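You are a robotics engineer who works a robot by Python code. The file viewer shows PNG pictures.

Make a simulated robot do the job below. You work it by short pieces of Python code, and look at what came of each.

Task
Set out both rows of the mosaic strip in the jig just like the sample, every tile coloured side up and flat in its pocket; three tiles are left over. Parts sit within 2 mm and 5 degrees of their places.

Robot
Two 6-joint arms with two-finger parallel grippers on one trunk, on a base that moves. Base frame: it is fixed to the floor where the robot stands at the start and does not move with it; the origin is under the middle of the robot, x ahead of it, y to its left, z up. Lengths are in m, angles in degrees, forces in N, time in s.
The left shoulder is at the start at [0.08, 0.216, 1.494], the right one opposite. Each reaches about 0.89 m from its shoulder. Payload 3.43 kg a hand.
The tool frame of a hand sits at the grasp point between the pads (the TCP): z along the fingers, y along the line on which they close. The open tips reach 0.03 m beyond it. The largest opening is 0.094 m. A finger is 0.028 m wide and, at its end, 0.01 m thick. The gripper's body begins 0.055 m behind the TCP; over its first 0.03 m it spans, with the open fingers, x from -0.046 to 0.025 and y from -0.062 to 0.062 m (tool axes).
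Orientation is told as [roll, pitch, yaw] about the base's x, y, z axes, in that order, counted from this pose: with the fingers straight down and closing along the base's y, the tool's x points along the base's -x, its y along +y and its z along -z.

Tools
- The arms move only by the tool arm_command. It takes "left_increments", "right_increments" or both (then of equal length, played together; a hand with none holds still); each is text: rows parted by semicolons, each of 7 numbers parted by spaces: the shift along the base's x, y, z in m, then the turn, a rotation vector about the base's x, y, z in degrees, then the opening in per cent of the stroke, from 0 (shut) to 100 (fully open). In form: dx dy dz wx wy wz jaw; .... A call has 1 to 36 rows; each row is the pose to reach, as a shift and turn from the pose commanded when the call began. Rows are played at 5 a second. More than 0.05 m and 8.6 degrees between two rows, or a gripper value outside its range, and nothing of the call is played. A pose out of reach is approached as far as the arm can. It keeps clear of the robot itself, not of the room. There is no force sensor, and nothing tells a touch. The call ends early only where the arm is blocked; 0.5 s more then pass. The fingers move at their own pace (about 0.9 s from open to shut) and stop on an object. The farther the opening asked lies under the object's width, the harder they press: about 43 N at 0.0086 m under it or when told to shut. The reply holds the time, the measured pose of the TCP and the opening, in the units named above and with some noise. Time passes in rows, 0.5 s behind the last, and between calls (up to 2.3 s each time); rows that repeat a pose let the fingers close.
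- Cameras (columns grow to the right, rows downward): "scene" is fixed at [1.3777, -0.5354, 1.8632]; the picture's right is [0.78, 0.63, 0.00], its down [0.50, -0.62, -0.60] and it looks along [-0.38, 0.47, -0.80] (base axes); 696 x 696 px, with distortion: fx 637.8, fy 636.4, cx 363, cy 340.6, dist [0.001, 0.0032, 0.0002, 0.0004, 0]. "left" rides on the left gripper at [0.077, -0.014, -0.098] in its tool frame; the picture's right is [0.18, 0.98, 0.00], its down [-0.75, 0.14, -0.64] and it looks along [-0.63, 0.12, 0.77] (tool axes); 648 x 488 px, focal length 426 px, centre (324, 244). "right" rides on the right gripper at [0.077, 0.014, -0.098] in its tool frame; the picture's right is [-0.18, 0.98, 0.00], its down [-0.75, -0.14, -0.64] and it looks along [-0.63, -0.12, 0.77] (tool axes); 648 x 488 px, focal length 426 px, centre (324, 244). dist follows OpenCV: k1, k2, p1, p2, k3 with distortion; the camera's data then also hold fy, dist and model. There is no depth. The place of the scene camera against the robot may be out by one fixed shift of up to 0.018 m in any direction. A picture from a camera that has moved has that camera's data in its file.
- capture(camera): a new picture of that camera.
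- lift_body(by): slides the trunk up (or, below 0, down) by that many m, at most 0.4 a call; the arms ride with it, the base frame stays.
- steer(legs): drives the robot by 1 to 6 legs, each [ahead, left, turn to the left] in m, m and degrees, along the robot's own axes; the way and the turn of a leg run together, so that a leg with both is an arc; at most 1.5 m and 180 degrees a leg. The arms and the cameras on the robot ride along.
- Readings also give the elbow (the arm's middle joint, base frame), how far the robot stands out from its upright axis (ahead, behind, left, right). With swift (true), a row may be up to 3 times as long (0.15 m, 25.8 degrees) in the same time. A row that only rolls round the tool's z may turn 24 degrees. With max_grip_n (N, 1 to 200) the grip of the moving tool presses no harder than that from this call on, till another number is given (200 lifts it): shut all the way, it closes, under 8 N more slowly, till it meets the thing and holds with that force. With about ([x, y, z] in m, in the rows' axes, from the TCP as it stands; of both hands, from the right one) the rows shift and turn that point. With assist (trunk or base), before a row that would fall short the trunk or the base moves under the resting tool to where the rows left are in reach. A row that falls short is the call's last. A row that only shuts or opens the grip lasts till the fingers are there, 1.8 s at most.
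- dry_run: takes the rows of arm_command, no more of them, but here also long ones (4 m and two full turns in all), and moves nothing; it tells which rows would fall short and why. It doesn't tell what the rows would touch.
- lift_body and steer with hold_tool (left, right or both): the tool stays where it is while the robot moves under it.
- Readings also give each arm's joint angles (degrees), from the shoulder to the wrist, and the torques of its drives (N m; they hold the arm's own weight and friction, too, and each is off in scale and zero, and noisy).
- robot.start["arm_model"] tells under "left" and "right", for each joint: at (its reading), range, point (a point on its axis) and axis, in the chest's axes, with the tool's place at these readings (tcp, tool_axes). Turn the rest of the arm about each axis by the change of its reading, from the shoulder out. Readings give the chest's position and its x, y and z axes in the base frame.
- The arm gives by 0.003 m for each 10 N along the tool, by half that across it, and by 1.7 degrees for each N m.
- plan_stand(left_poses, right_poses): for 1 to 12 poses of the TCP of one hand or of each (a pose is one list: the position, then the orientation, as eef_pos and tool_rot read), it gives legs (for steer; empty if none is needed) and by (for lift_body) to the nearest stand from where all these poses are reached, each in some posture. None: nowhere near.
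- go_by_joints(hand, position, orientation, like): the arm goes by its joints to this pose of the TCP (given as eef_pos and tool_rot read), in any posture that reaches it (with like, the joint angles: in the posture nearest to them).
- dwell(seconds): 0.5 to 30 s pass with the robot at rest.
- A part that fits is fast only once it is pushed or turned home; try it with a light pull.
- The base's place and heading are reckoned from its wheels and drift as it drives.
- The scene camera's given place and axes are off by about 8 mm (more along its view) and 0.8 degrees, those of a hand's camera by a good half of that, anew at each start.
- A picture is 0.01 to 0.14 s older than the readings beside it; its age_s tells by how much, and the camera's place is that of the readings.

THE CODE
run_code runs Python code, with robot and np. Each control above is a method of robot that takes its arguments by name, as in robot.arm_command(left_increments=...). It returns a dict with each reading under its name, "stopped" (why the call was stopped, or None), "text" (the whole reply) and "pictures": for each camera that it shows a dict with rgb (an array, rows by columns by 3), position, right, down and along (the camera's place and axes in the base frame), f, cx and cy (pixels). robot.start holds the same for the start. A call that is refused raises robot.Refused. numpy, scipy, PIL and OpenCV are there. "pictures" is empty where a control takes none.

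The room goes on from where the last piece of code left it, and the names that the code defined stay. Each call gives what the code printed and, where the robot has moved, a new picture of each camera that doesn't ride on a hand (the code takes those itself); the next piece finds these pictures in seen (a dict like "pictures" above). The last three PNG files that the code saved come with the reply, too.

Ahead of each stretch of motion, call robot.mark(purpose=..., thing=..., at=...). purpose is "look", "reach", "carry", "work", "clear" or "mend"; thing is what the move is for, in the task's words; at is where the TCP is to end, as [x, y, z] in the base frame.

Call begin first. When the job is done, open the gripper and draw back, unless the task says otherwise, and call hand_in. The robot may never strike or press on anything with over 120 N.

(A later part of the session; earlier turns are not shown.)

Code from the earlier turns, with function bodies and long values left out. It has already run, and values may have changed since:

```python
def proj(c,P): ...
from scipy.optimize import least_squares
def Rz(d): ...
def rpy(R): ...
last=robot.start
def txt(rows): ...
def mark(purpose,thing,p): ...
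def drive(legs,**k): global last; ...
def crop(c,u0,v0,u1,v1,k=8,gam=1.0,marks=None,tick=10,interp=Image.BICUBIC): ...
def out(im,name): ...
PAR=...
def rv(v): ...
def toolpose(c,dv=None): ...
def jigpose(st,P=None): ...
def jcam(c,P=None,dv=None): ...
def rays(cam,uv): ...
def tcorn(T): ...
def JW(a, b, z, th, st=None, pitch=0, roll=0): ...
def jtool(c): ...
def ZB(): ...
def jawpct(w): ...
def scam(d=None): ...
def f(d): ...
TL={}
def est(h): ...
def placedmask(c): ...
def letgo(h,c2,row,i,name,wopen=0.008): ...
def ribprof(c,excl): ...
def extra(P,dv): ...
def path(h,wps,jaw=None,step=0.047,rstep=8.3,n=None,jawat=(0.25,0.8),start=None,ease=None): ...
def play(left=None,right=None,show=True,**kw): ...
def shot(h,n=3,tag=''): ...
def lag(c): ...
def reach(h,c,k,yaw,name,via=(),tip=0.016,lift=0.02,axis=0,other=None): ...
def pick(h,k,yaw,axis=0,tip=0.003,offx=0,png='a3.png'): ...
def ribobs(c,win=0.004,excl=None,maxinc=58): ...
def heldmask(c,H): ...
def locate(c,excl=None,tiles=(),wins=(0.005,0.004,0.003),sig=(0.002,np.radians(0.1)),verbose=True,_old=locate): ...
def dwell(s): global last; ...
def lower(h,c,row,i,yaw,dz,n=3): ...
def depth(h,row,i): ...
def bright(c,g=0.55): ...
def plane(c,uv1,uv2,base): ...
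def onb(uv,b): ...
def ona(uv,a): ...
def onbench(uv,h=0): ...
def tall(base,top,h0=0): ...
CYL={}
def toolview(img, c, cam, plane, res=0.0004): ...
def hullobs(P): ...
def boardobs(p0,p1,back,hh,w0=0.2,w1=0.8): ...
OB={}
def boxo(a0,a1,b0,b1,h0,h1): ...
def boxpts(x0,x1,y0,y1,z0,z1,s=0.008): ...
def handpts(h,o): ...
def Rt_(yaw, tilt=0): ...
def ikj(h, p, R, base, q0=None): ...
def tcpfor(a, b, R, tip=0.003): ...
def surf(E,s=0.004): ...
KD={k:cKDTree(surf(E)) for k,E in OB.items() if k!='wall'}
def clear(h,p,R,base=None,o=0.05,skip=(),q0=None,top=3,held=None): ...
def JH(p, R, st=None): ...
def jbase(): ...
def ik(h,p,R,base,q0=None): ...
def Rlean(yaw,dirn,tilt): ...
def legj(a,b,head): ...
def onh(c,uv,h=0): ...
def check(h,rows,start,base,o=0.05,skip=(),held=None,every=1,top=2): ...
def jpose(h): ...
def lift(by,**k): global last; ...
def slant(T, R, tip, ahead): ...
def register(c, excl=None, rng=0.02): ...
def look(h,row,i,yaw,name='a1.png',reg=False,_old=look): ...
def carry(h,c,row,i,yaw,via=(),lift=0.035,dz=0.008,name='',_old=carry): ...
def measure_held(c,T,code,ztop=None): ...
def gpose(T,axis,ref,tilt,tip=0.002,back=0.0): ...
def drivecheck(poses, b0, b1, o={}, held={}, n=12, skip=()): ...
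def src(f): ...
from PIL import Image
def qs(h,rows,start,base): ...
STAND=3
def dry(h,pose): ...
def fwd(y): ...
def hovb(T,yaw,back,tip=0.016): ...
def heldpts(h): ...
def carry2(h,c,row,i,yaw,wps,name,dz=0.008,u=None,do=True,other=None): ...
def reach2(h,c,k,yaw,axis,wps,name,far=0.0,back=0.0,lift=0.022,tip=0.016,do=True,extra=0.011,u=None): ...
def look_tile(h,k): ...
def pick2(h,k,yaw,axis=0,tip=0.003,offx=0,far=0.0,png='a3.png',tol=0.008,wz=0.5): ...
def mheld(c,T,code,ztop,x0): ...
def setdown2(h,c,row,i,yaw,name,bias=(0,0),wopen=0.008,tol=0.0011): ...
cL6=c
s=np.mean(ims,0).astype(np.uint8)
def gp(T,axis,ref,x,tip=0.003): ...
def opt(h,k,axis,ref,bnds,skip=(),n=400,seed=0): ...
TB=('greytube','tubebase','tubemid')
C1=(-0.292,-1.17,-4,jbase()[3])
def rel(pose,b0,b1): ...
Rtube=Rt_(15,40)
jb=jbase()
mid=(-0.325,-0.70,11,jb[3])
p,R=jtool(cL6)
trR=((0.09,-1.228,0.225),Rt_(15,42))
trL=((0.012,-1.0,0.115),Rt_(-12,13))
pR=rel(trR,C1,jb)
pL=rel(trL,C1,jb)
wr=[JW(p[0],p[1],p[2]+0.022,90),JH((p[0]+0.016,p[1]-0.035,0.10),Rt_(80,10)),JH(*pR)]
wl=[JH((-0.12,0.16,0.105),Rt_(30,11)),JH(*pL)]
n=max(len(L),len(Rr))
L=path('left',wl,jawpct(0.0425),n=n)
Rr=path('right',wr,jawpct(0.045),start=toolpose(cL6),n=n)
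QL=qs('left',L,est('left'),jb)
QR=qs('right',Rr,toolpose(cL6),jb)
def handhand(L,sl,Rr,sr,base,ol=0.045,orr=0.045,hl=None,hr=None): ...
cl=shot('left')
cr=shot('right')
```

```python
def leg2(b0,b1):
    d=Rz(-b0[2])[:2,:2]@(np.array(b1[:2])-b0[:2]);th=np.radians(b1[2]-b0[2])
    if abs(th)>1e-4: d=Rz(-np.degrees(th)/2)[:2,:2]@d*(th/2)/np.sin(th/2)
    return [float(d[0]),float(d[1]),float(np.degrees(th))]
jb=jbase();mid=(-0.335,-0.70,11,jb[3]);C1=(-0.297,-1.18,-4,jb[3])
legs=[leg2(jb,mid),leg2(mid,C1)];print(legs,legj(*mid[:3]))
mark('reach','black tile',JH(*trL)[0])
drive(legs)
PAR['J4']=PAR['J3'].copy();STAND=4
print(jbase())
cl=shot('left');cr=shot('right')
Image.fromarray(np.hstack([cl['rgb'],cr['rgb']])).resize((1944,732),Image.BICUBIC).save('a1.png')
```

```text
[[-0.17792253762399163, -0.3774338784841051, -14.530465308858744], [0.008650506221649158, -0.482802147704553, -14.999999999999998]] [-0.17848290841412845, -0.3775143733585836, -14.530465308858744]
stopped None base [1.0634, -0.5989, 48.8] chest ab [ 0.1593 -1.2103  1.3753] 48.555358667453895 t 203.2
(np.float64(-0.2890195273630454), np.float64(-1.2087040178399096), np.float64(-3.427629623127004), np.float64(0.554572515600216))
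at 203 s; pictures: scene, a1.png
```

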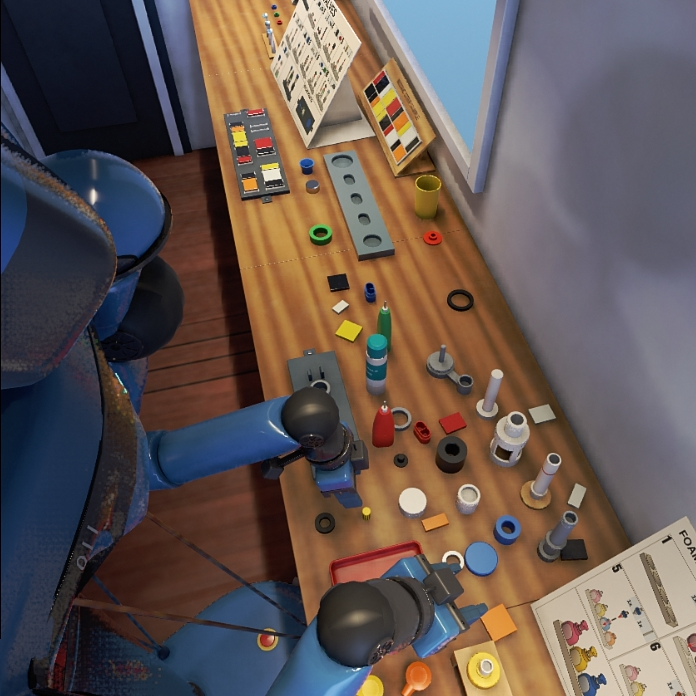

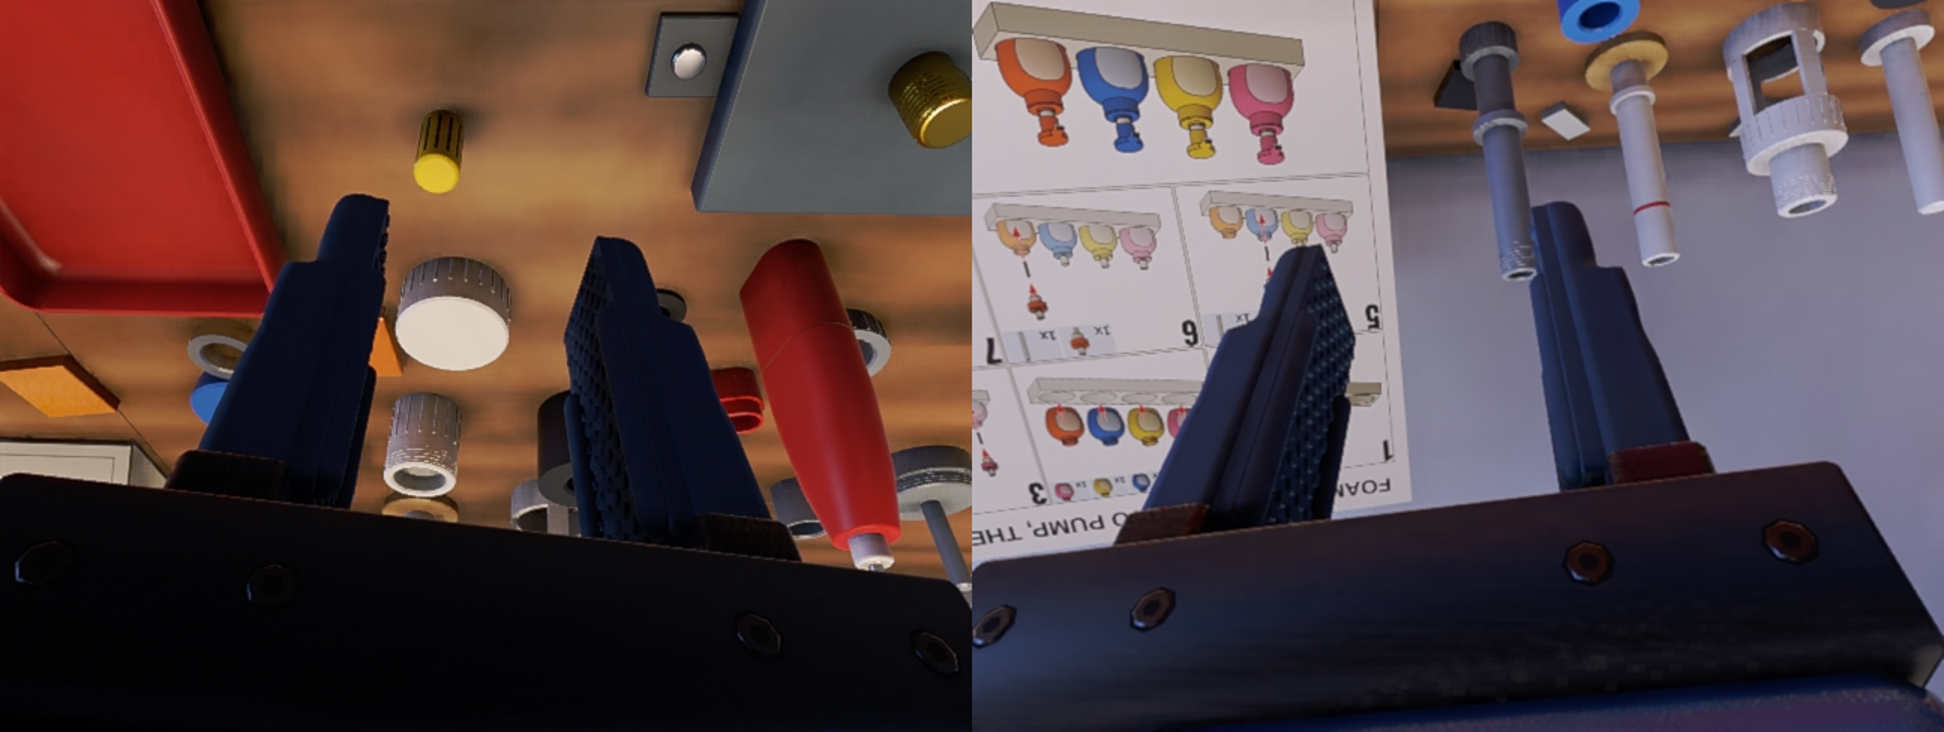

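```python
cl4,cr4=cl,cr
S0={'rgb':s}
out(crop(cr4,280,0,648,200,5,0.7,tick=10),'a1.png')
out(crop(S0,470,355,610,575,8,0.9,tick=10),'a2.png')
out(crop(cl4,0,0,648,380,3,0.7,tick=20),'a3.png');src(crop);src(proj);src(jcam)
```

```text
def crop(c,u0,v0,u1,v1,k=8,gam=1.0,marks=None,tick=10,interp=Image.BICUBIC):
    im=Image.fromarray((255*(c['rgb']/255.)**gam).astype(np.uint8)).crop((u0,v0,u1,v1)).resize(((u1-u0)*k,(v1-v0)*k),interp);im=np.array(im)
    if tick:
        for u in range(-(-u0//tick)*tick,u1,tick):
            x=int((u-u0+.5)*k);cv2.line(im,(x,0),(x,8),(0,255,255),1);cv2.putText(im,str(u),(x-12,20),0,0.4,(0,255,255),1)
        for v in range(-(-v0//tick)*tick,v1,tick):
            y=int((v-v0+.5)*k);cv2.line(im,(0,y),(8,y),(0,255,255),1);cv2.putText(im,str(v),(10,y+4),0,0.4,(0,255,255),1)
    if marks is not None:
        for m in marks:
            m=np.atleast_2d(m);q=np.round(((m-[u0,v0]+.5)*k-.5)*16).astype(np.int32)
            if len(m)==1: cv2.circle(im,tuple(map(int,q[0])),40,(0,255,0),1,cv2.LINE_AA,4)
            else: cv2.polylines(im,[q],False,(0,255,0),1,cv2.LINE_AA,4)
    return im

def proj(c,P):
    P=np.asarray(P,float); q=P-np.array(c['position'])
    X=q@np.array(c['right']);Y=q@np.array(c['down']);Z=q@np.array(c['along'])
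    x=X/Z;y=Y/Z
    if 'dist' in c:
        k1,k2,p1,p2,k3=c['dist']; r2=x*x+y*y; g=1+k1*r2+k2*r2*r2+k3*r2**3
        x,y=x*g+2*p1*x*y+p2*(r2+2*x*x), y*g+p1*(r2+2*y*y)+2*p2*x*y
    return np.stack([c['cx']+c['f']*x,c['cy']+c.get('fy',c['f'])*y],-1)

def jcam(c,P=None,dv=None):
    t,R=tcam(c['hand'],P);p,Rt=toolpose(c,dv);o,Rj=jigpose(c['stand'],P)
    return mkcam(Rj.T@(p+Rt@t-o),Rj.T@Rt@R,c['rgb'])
at 203 s; pictures: a1.png, a2.png, a3.png
```

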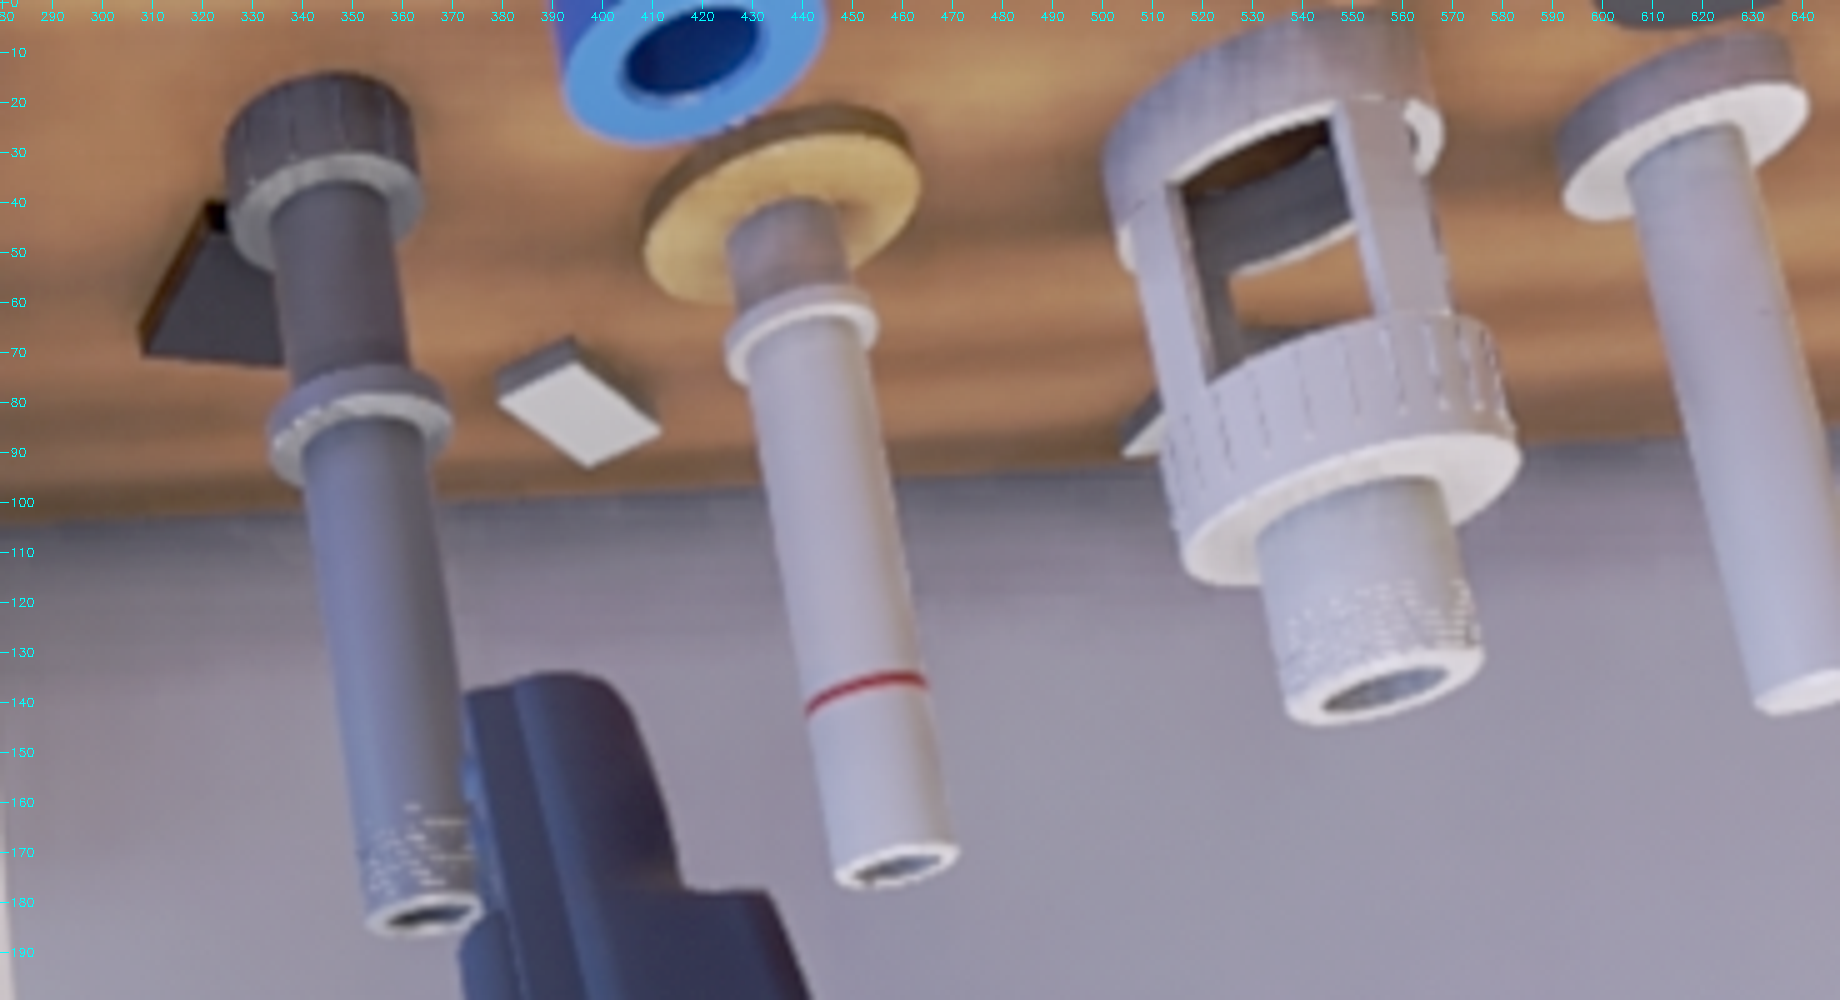

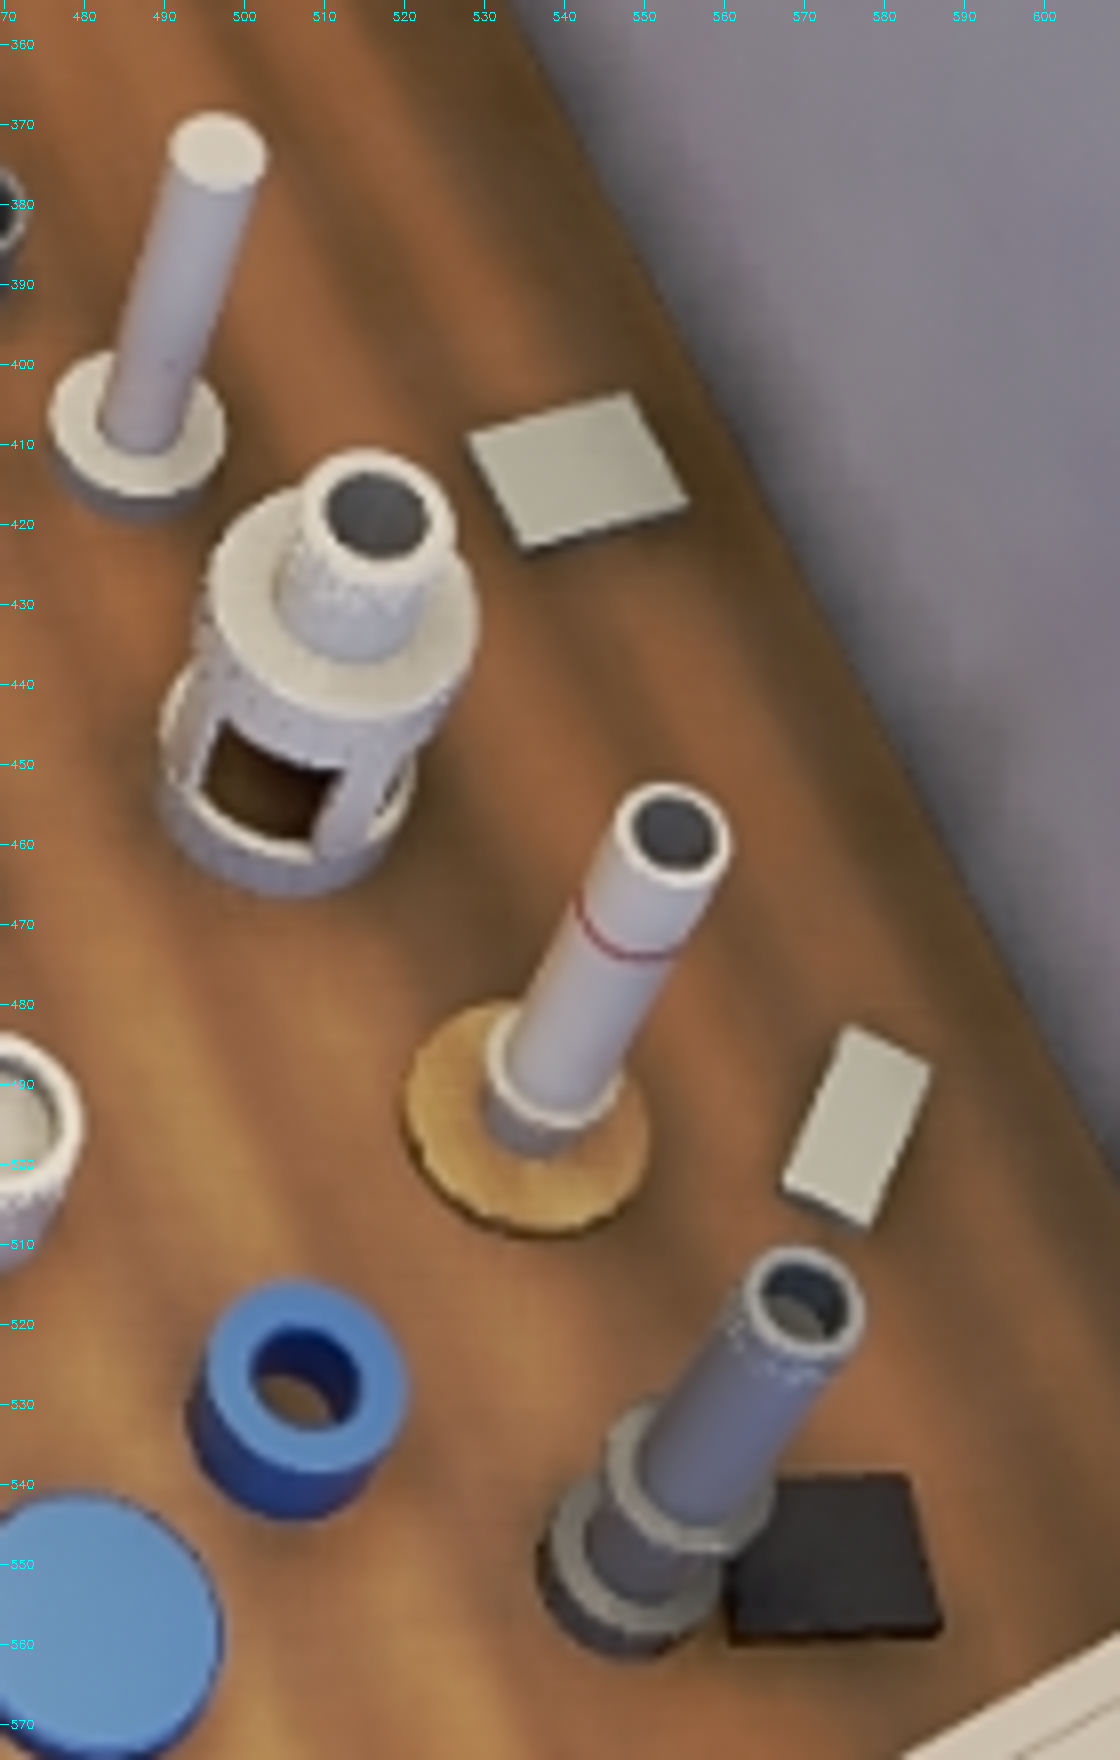

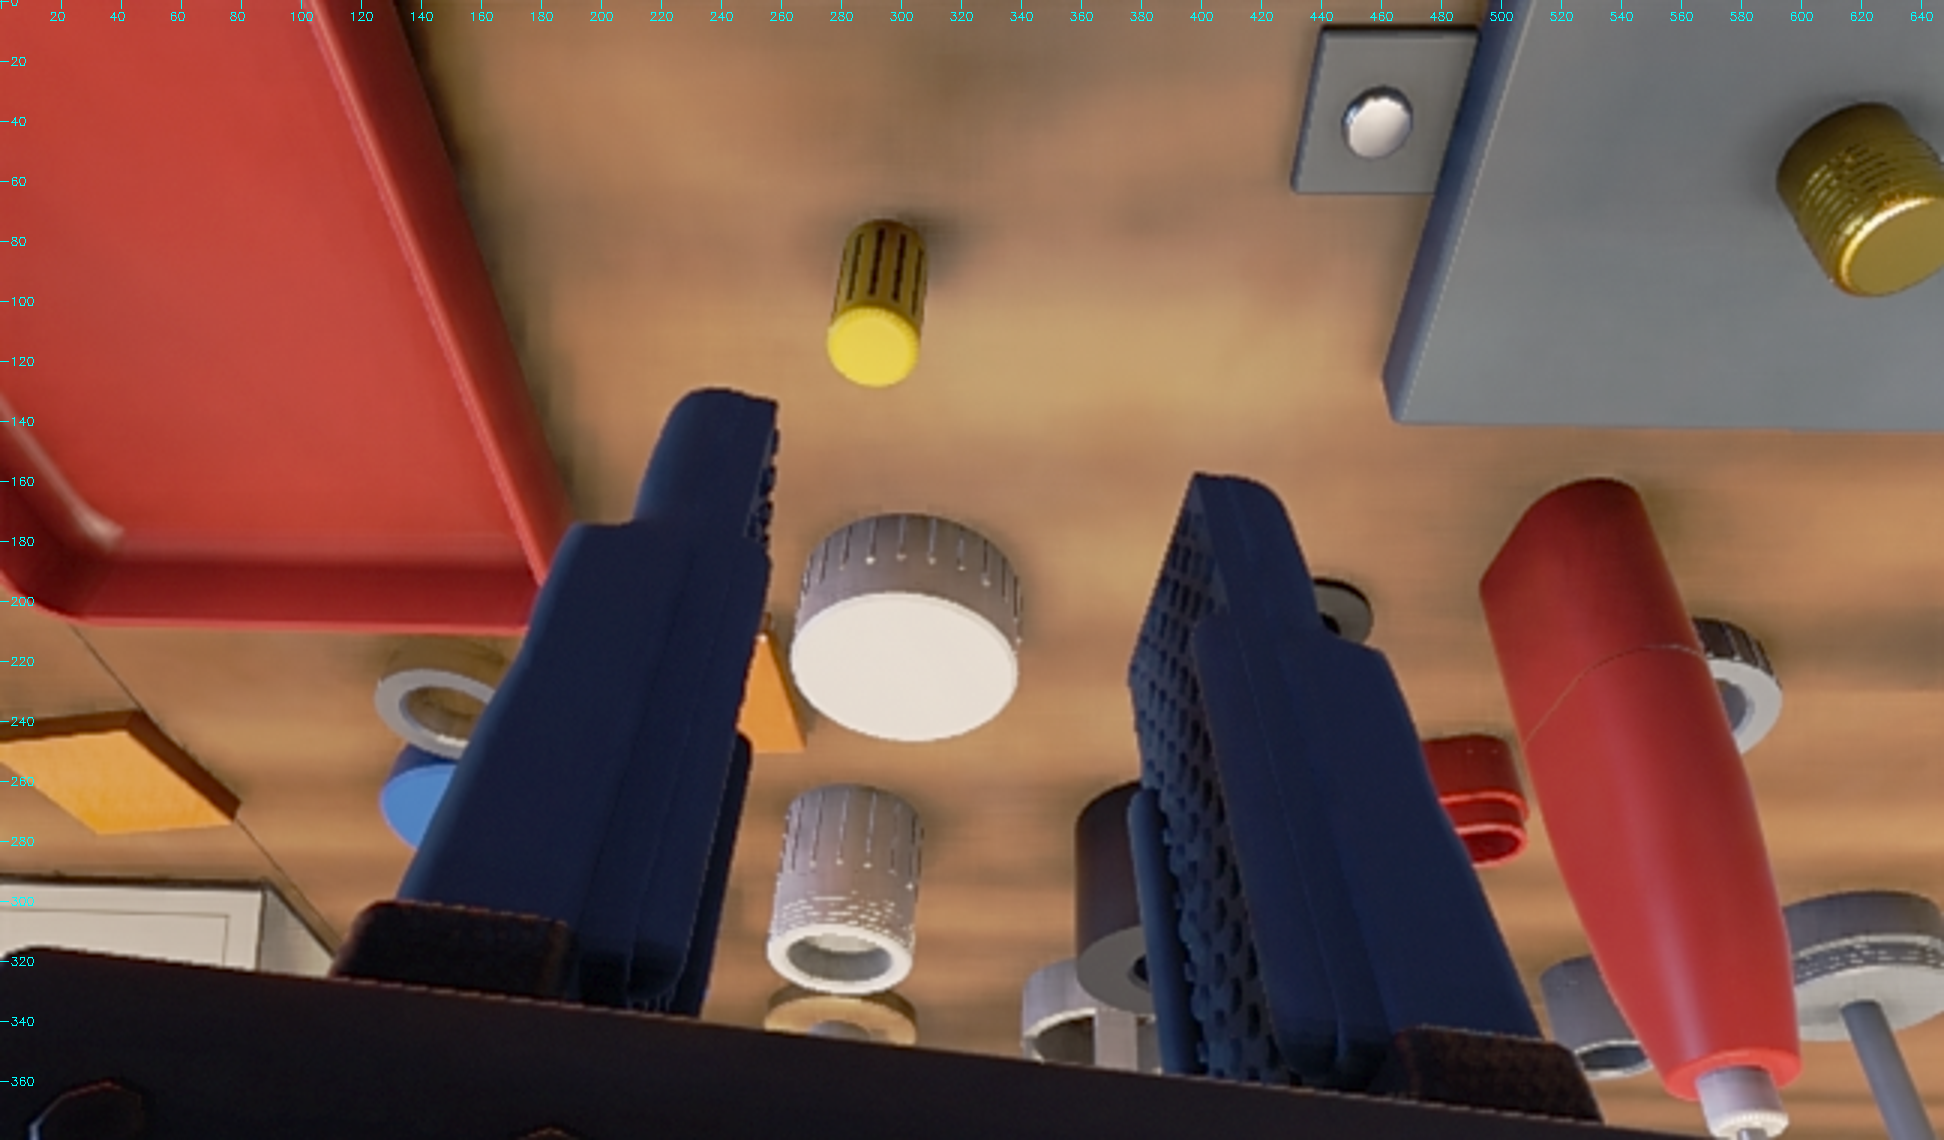

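```python
def cp(x,y,u0,v0,k): return np.array([u0+x/k-.5,v0+y/k-.5])
r_=lambda x,y:('r',cp(x,y,280,0,5));s_=lambda x,y:('s',cp(x,y,470,355,8));l_=lambda x,y:('l',cp(x,y,0,0,3));s5=lambda x,y:('s',cp(x,y,420,350,5));s6=lambda x,y:('s',cp(x,y,270,320,6));s2=lambda x,y:('s',cp(x,y,0,0,2))
TH=0.00736
OBS={'tube':([r_(424,914),s_(805,1302)],None),'tubemid':([r_(361,442),s_(692,1477)],None),'tubebase':([r_(325,213),s_(636,1552)],None),
'ring':([r_(897,865),s_(673,834)],None),'ringdisc':([r_(782,217),s_(527,1115)],None),'valve':([r_(1385,686),s_(378,515)],None),'valvesh':([r_(1351,509),s_(343,601)],None),
'wp':([r_(1812,692),s_(218,152)],None),'wpbase':([r_(1686,151),s_(138,423)],None),'blue':([r_(692,52),s_(306,1376)],None),
't19a':([r_(574,360),s_(781,1182)],TH),'t19b':([r_(499,398),s_(869,1227)],TH),'t19c':([r_(661,430),s_(848,1023)],TH),'t19d':([r_(589,468),s_(931,1067)],TH),
't20':([r_(143,354),s_(944,1627)],TH),'t18':([r_(1123,456),s_(689,503)],TH),
'knob':([l_(874,345),s2(733,1022)],None),'cap':([l_(904,666),s2(825,1002)],None),'wcyl':([l_(841,957),s5(244,728)],None),'screw':([l_(1378,123),s6(432,960)],None),'plate':([l_(1397,420),s6(578,872)],None),
't23a':([l_(130,730),s5(299,1326)],TH),'t23b':([l_(236,820),s5(414,1268)],TH),'t23c':([l_(99,834),s5(486,1396)],TH)}
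VERT=[('tube','tubemid'),('tube','tubebase'),('ring','ringdisc'),('valve','valvesh'),('wp','wpbase')]
names=list(OBS);J40=PAR['J4'].copy();SC0=PAR['SC'].copy()
def onplane(cam,uv,h):
    d=rays(cam,uv);return cam['position']+d*(ZB()+h-cam['position'][2])/d[2]
X0=np.array([onplane(scam(),[o for o in OBS[n][0] if o[0]=='s'][0][1],0.03) for n in names])
def cams(x):
    P=dict(PAR);P['J4']=J40+x[:6];return {'s':scam(SC0+x[6:12]),'l':jcam(cl4,P,x[12:18]),'r':jcam(cr4,P,x[18:24])}
def fres(x):
    C=cams(x);X=x[24:].reshape(-1,3);r=[]
    for n,p_ in zip(names,X):
        for k,uv in OBS[n][0]: r.append((proj(C[k],p_)-uv)/(0.4 if k=='s' else 0.6))
        if OBS[n][1]: r.append([(p_[2]-ZB()-OBS[n][1])/0.0003])
    for a,b in VERT: r.append((X[names.index(a)]-X[names.index(b)])[:2]/0.0005)
    r+=[x[:2]/0.05,x[2:3]/0.0007,x[3:5]/0.001,x[5:6]/0.05,x[6:9]/0.001,x[9:12]/0.001,x[12:15]/0.0006,x[15:18]/0.002,x[18:21]/0.0006,x[21:24]/0.002]
    return np.concatenate(r)
sol=least_squares(fres,np.r_[np.zeros(24),X0.ravel()],loss='soft_l1',x_scale=1e-3);x=sol.x
print('rms',np.sqrt((sol.fun**2).mean()));print((x[:24]*1e3).round(1).reshape(4,6))
C=cams(x);X=x[24:].reshape(-1,3);PT={}
for n,p_ in zip(names,X):
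    PT[n]=p_-[0,0,ZB()];print(n,(PT[n]*1e3).round(1),[(proj(C[k],p_)-uv).round(1).tolist() for k,uv in OBS[n][0]])
for uv in[(290,104),(380,100),(480,95),(600,88)]: print('wall',onplane(C['r'],np.array(uv,float),0).round(4))
```

```text
rms 0.49140222541028816
[[ -2.3 -19.3  -0.2   0.9   0.1  -0.7]
 [ -0.   -0.   -0.    0.1  -0.2   0. ]
 [  0.1  -0.   -0.   -0.1   0.6  -0.7]
 [ -0.1   0.    0.2  -0.1  -1.3   0.7]]
tube [  311.8 -1163.9   145.3] [[0.5, 0.1], [-0.1, 0.5]]
tubemid [  311.8 -1163.9    59. ] [[-0.4, -0.0], [-0.1, -0.3]]
tubebase [  311.6 -1164.     14.9] [[0.2, -0.1], [0.4, 0.0]]
ring [  331.8 -1068.    137.1] [[0.0, 0.1], [-0.1, 0.1]]
ringdisc [  331.8 -1068.      4.9] [[-0.1, -0.1], [0.1, -0.1]]
valve [ 312.1 -977.4  116.5] [[0.1, 0.1], [-0.3, 0.1]]
valvesh [ 311.9 -977.3   81.4] [[-0.6, -0.1], [0.0, -0.3]]
wp [ 311.4 -888.7  123.7] [[1.0, -0.1], [0.1, 0.1]]
wpbase [ 311.1 -888.4   10.6] [[-0.4, 0.1], [0.1, 0.0]]
blue [  257.1 -1117.2    26.7] [[0.2, 0.0], [0.1, 0.1]]
t19a [  376.3 -1096.6     7.3] [[0.2, 0.4], [-0.1, 0.2]]
t19b [  389.9 -1109.9     7.3] [[-0.2, 0.3], [-0.2, -0.1]]
t19c [  406.2 -1066.7     7.3] [[0.1, 0.1], [0.0, 0.1]]
t19d [  419.3 -1080.2     7.4] [[-0.2, -1.0], [0.1, -0.2]]
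t20 [  367.2 -1190.8     7.3] [[-0.2, 0.2], [-0.1, -0.1]]
t18 [ 428.  -938.7    7.4] [[0.1, -0.3], [0.2, 0.0]]
knob [   40.5 -1033.6    26.3] [[0.1, 0.1], [-0.1, 0.2]]
cap [  120.1 -1034.     22.4] [[0.0, 0.0], [-0.0, 0.0]]
wcyl [  210.2 -1054.     41.7] [[-0.4, -0.2], [0.0, -1.0]]
screw [  15.3 -961.2    8.2] [[0.0, 0.0], [-0.0, 0.0]]
plate [  62.4 -948.1   14.9] [[0.1, 0.0], [0.0, 0.1]]
t23a [  168.7 -1229.2     7.3] [[-0.2, 0.1], [-0.0, -0.2]]
t23b [  208.8 -1222.1     7.2] [[-0.3, 0.4], [-0.1, -0.2]]
t23c [  215.7 -1263.1     7.6] [[0.8, -0.6], [0.1, 0.6]]
wall [ 0.4494 -1.2036 -0.0155]
wall [ 0.4508 -1.0913 -0.0155]
wall [ 0.451  -0.9575 -0.0155]
wall [ 0.4485 -0.7851 -0.0155]
at 203 s; pictures: none, as the robot has not moved
```

```python
PAR['J4']=J40+x[:6];PAR['SC']=SC0+x[6:12];cl4['dv'][:]=x[12:18];cr4['dv'][:]=x[18:24]
CYL.update(greytube=(0.3118,-1.1639,0.1455,0.011),tubemid=(0.3118,-1.1639,0.059,0.0165),tubebase=(0.3118,-1.1639,0.015,0.0178),ringpost=(0.3318,-1.068,0.1372,0.0105),ringbase=(0.3318,-1.068,0.005,0.026),
 valve=(0.312,-0.9774,0.1167,0.0148),valvebody=(0.312,-0.9774,0.0815,0.0275),whitepost=(0.3113,-0.8886,0.124,0.0098),postbase=(0.3113,-0.8886,0.011,0.02),bluecyl=(0.257,-1.1172,0.027,0.021),whitecyl=(0.2102,-1.054,0.042,0.018),
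 whitecap=(0.120,-1.034,0.023,0.022),knob=(0.0405,-1.0336,0.027,0.007))
TL[19][:3]=[0.3979,-1.0884,np.radians(45.1)];TL[23][:3]=[0.1922,-1.2462,np.radians(9.8)];TL[18][:2]=[0.4067,-0.9238]
print(jbase(),OB['wall'],sep='\n')
P=KD['board2'].data;E=P[P[:,1]>P[:,1].max()-0.004];E=E[np.argsort(E[:,2])];print(E[[0,-1]])
cam=jcam(cr4);a=crop(cr4,100,0,648,380,2,0.8,marks=[q[None] for q in proj(cam,E[::max(1,len(E)//40)]+[0,0,ZB()])]+[proj(cam,tcorn(TL[20])[0][[0,1,2,3,0]])],tick=20)
cam=jcam(cl4);b=crop(cl4,0,0,548,380,2,0.8,marks=[q[None] for q in proj(cam,E[:len(E)//6:2]+[0,0,ZB()])],tick=20)
out(np.vstack([a,b]),'a1.png')
out(crop(S0,430,600,540,696,10,0.9,tick=10),'a2.png')
```

```text
(np.float64(-0.2862774041603052), np.float64(-1.1890728905586354), np.float64(-3.3869921470107656), np.float64(0.5558678519179436))
[[-0.    -0.    -1.    -1.   ]
 [-0.    -0.    -1.    -1.   ]
 [ 0.    -1.     0.    -3.   ]
 [ 0.    -1.     0.    -3.   ]
 [ 1.    -0.    -0.    -0.6  ]
 [ 1.    -0.    -0.    -0.6  ]
 [-1.    -0.    -0.     0.446]
 [-1.    -0.    -0.     0.446]
 [ 0.     1.    -0.    -3.   ]
 [ 0.     1.    -0.    -3.   ]
 [-0.    -0.     1.    -2.   ]
 [-0.    -0.     1.    -2.   ]]
[[ 0.2589 -1.2363  0.    ]
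 [ 0.41   -1.236   0.266 ]]
at 203 s; pictures: a1.png, a2.png
```

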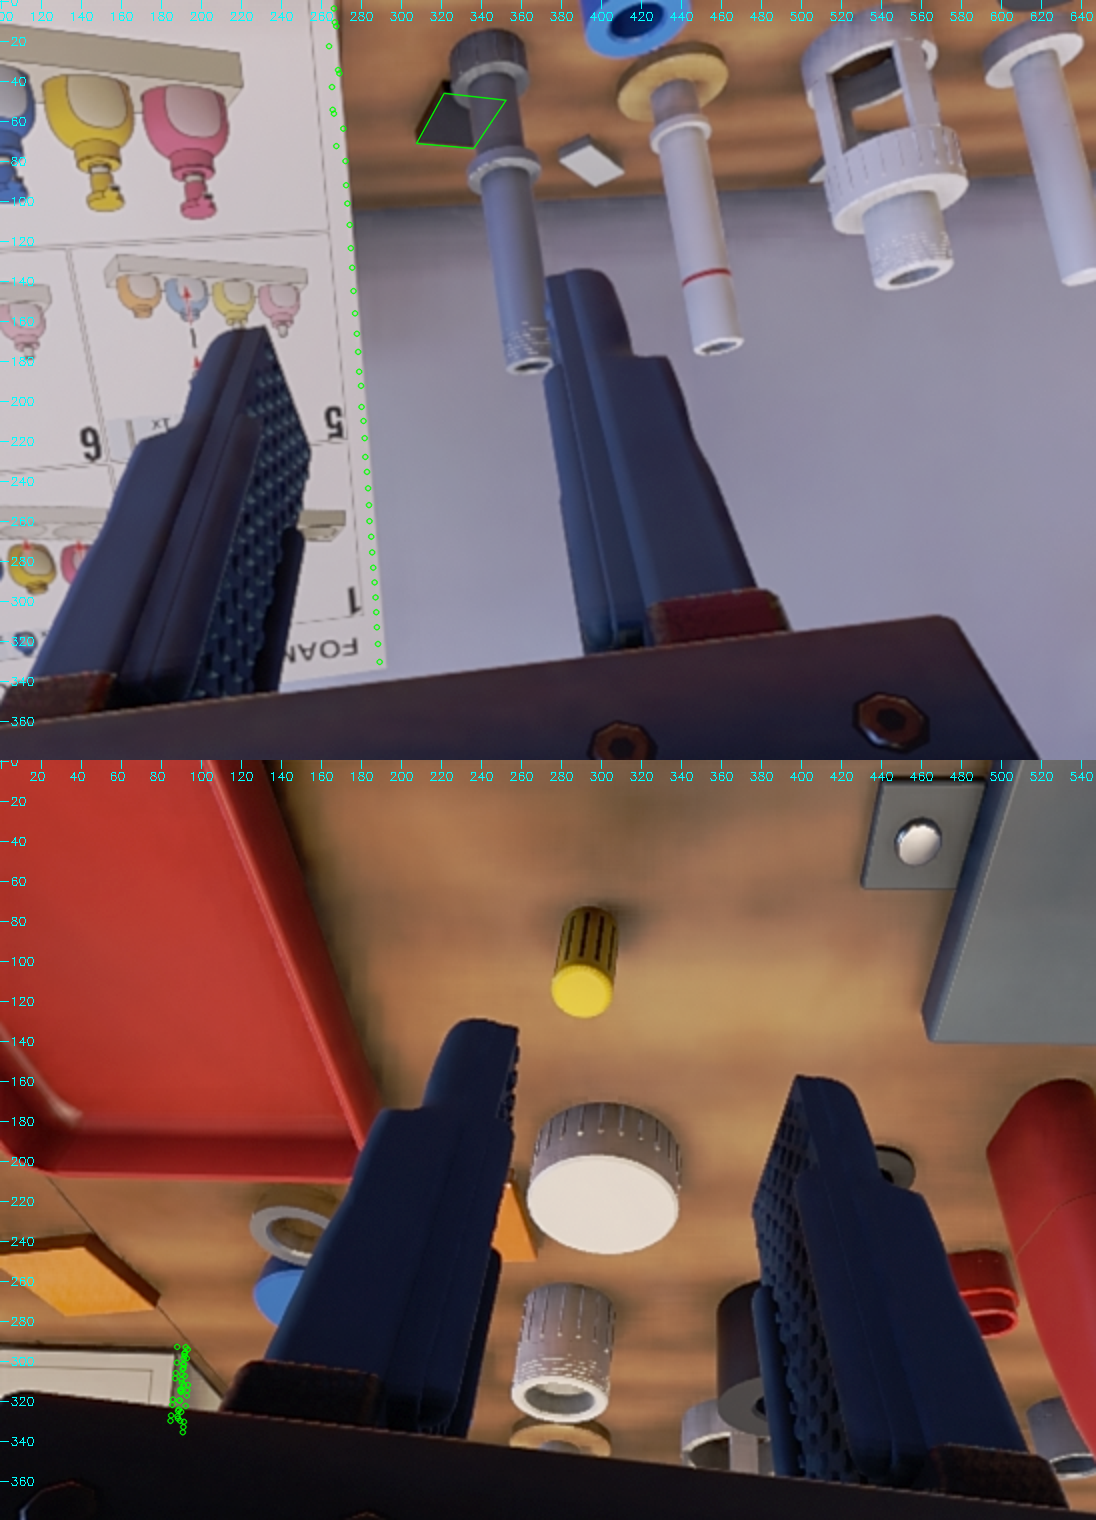

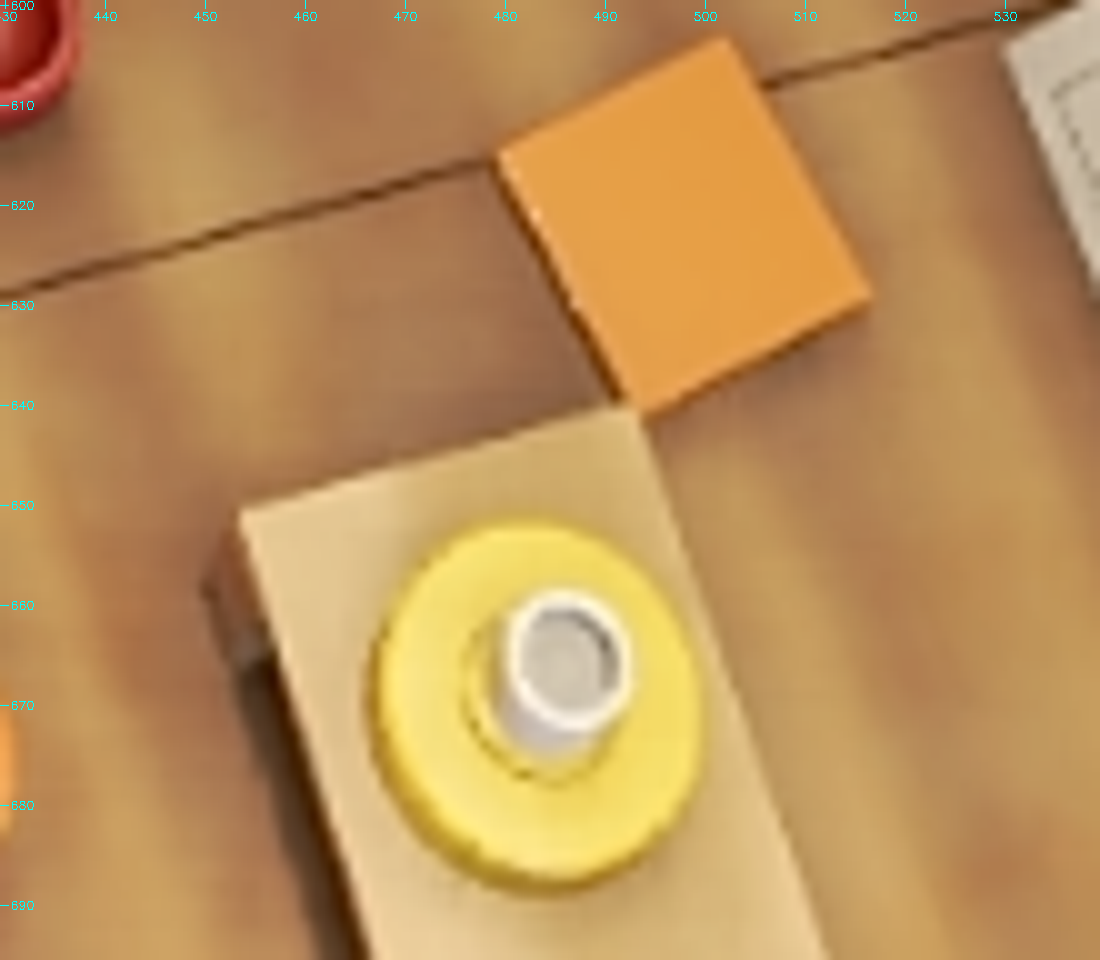

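```python
sc=scam();q=lambda x,y:cp(x,y,430,600,10)
foot=onplane(sc,q(203,590),0);hs=np.linspace(0,0.15,151)
d=[np.linalg.norm(onplane(sc,q(240,510),h_)[:2]-foot[:2]) for h_ in hs];hr=hs[np.argmin(d)];print('rack',foot,hr,min(d))
c1,c2,c3,c4=[onplane(sc,q(*z),hr) for z in((240,510),(633,402),(828,958),(372,958))];print(c1,c2,c3,c4)
am=(c1[0]+c2[0])/2
for nm,z in(('disc',(540,700)),('neck',(543,700)),('nozzle',(568,660))):
    d=[abs(onplane(sc,q(*z),h_)[0]-am) for h_ in hs];h_=hs[np.argmin(d)];print(nm,h_,onplane(sc,q(*z),h_))
Rtube=Rt_(16,40);gt=np.array([0.3118,-1.1639,0.116])
st=toolpose(cr4)
wr=[JH(gt-np.r_[fwd(16)*0.06,-0.032],Rtube),JH(gt,Rtube)]
Rr=path('right',wr,jawpct(0.046),start=st);check('right',Rr,st,jbase(),0.046);print(qs('right',Rr,st,jbase()))
handhand(np.array([[0,0,0,0,0,0,45.]]),est('left'),Rr,st,jbase())
```

```text
rack [ 0.1066 -1.2746 -0.0155] 0.054 0.000450132794056524
[ 0.1063 -1.2742  0.0385] [ 0.1653 -1.2747  0.0385] [ 0.1653 -1.347   0.0385] [ 0.1053 -1.3316  0.0385]
disc 0.068 [ 0.1359 -1.3093  0.0525]
neck 0.07 [ 0.1359 -1.3096  0.0545]
nozzle 0.095 [ 0.1357 -1.309   0.0795]
right worst (12, 'greytube', 'fingers') (29, 'board2', 'fingers') row 5 of 8 [ 0.295 -1.168  0.126] | max ik err 0.0 | end (12, 'greytube', 'fingers') [-31.  17.   0.  89.  -8. -67.  12.]
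[[  115 -1235   217   -38    -9     0   140   -12   -90    14     0]
 [  148 -1220   202   -36    -5     0   132   -11   -87    13     0]
 [  187 -1205   182   -35     0     0   123   -10   -84    13     0]
 [  226 -1190   163   -33     5     0   113    -9   -79    12     0]
 [  265 -1177   142   -32    10     0   103    -8   -74    12     0]
 [  295 -1168   126   -31    14     0    95    -8   -70    12     0]
 [  309 -1165   118   -31    16     0    90    -8   -68    12     0]
 [  312 -1164   116   -31    17     0    89    -8   -67    12     0]]
hand to hand [148, 144, 146, 147, 157, 157, 159, 159]
at 203 s; pictures: none, as the robot has not moved
```

```python
from scipy.spatial import ConvexHull,cKDTree
B=np.array([[a,b,h_] for a in(0.105,0.166) for b in(-1.274,-1.6) for h_ in(0,0.055)]);OB['rack']=ConvexHull(B).equations;KD['rack']=cKDTree(boxpts(0.105,0.166,-1.45,-1.274,0,0.055))
CYL['ybottle']=(0.136,-1.3093,0.071,0.025)
for i in range(4): CYL['nozzle%d'%i]=(0.136,-1.309-0.07*i,0.10,0.01)
mark('reach','grey tube in the way of the black tile',JH(gt,Rtube)[0])
play(right=Rr)
c=shot('right');p,R=jtool(c);print(p-[0,0,ZB()],rpy(R))
def cylmarks(cam,cy,hs=None):
    a,b,hh,r=cy;v=np.array([a,b])-cam['position'][:2];v/=np.linalg.norm(v);n=np.array([-v[1],v[0]]);t=np.linspace(0,2*np.pi,30)
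    M=[proj(cam,np.array([[*(np.array([a,b])+s_*r*n),ZB()+z] for z in(0,hh)])) for s_ in(-1,1)]
    return M+[proj(cam,np.c_[a+r*np.cos(t),b+r*np.sin(t),0*t+hh+ZB()])]
cam=jcam(c);out(crop(c,0,0,648,380,2,0.7,marks=sum([cylmarks(cam,CYL[k]) for k in('greytube','tubemid','ringpost','valve','whitepost')],[]),tick=20),'a1.png')
```

```text
right 8 rows ab [ 0.7561 -1.1959  0.9338] rpy [  0.2  -40.14  67.72] open 0.0451 read-cam [0.0027 0.0004 0.0009] chest z 1.3749 t 205.1
[ 0.3116 -1.1638  0.1154] [  0.1406 -40.1886  15.8137]
at 205 s; pictures: scene, a1.png
```

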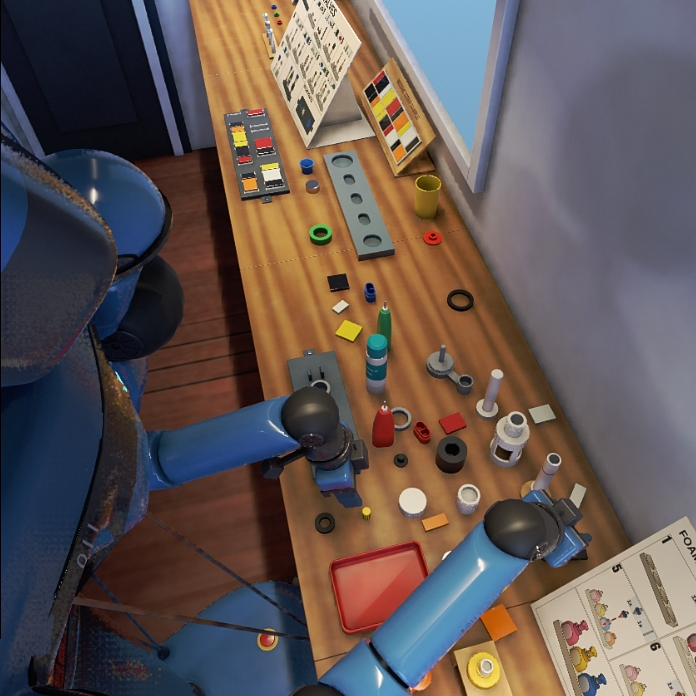

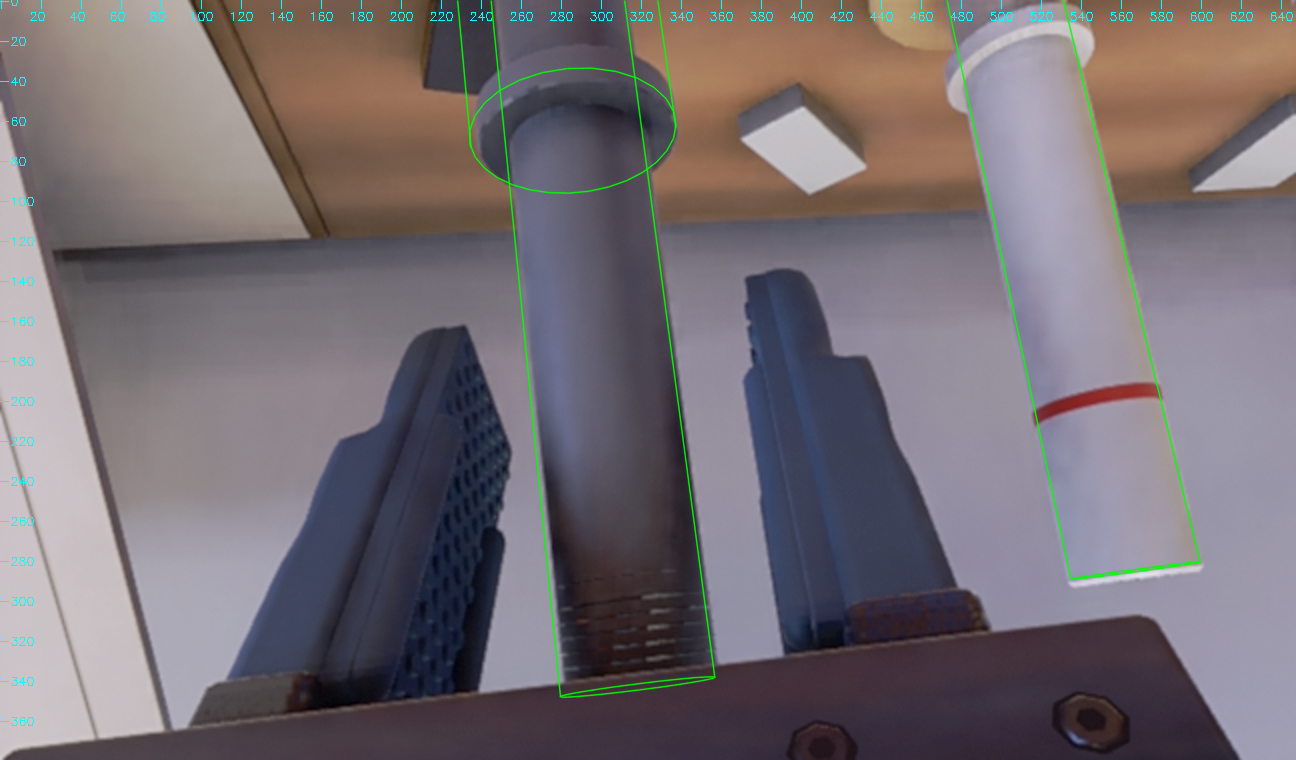

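```python
cT0=c
play(right=np.array([[0,0,0,0,0,0,0.]]),max_grip_n=15)
cT=shot('right');p,R=jtool(cT);print(p-[0,0,ZB()],rpy(R))
cam=jcam(cT);out(crop(cT,0,0,648,380,2,0.7,marks=sum([cylmarks(cam,CYL[k]) for k in('greytube','tubemid','ringpost')],[]),tick=20),'a1.png')
tp=np.array([[0.3118+r*np.cos(t),-1.1639+r*np.sin(t),z] for t in np.linspace(0,2*np.pi,12,endpoint=False) for z,r in((0,.018),(.015,.018),(.035,.013),(.055,.0165),(.08,.011),(.11,.011),(.145,.011))])
TUBE=(tp-(p-[0,0,ZB()]))@R;pT0,RT0=p-[0,0,ZB()],R
aside=pT0+[-0.21,-0.055,0.062]
wr=[JH(pT0+[-0.003,0,0.028],RT0),JH(pT0+[-0.035,-0.008,0.056],RT0),JH(aside,RT0)]
Rr=path('right',wr,start=toolpose(cT),step=0.035);check('right',Rr,toolpose(cT),jbase(),0.022,TB,held=TUBE);print(qs('right',Rr,toolpose(cT),jbase()))
```

```text
right 1 rows ab [ 0.7559 -1.1955  0.9341] rpy [  0.19 -40.12  67.68] open 0.0263 read-cam [0.0026 0.0004 0.0009] chest z 1.3749 t 207.2
[ 0.3113 -1.1634  0.1157] [  0.1391 -40.1661  15.7745]
right worst (30, 'bluecyl', 'held') (49, 'board2', 'fingers') row 1 of 10 [ 0.301 -1.165  0.157] | max ik err 0.0 | end (38, 'rack', 'held') [-42. -12.   0. 135. -14. -85.  19.]
[[  310 -1163   132   -31    17     0    92    -8   -70    12     0]
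 [  301 -1165   157   -31    16     0    98    -8   -75    11     0]
 [  271 -1173   172   -32    13     0   106    -8   -79    12     0]
 [  243 -1180   174   -33     9     0   111    -9   -81    12     0]
 [  212 -1188   176   -34     4     0   117   -10   -83    13     0]
 [  180 -1197   177   -36     0     0   123   -11   -84    14     0]
 [  145 -1206   178   -38    -5     0   129   -12   -85    16     0]
 [  118 -1214   178   -40   -10     0   133   -13   -85    18     0]
 [  104 -1218   178   -42   -12     0   135   -14   -85    19     0]
 [  101 -1218   178   -42   -12     0   135   -14   -85    19     0]]
at 207 s; pictures: scene, a1.png
```

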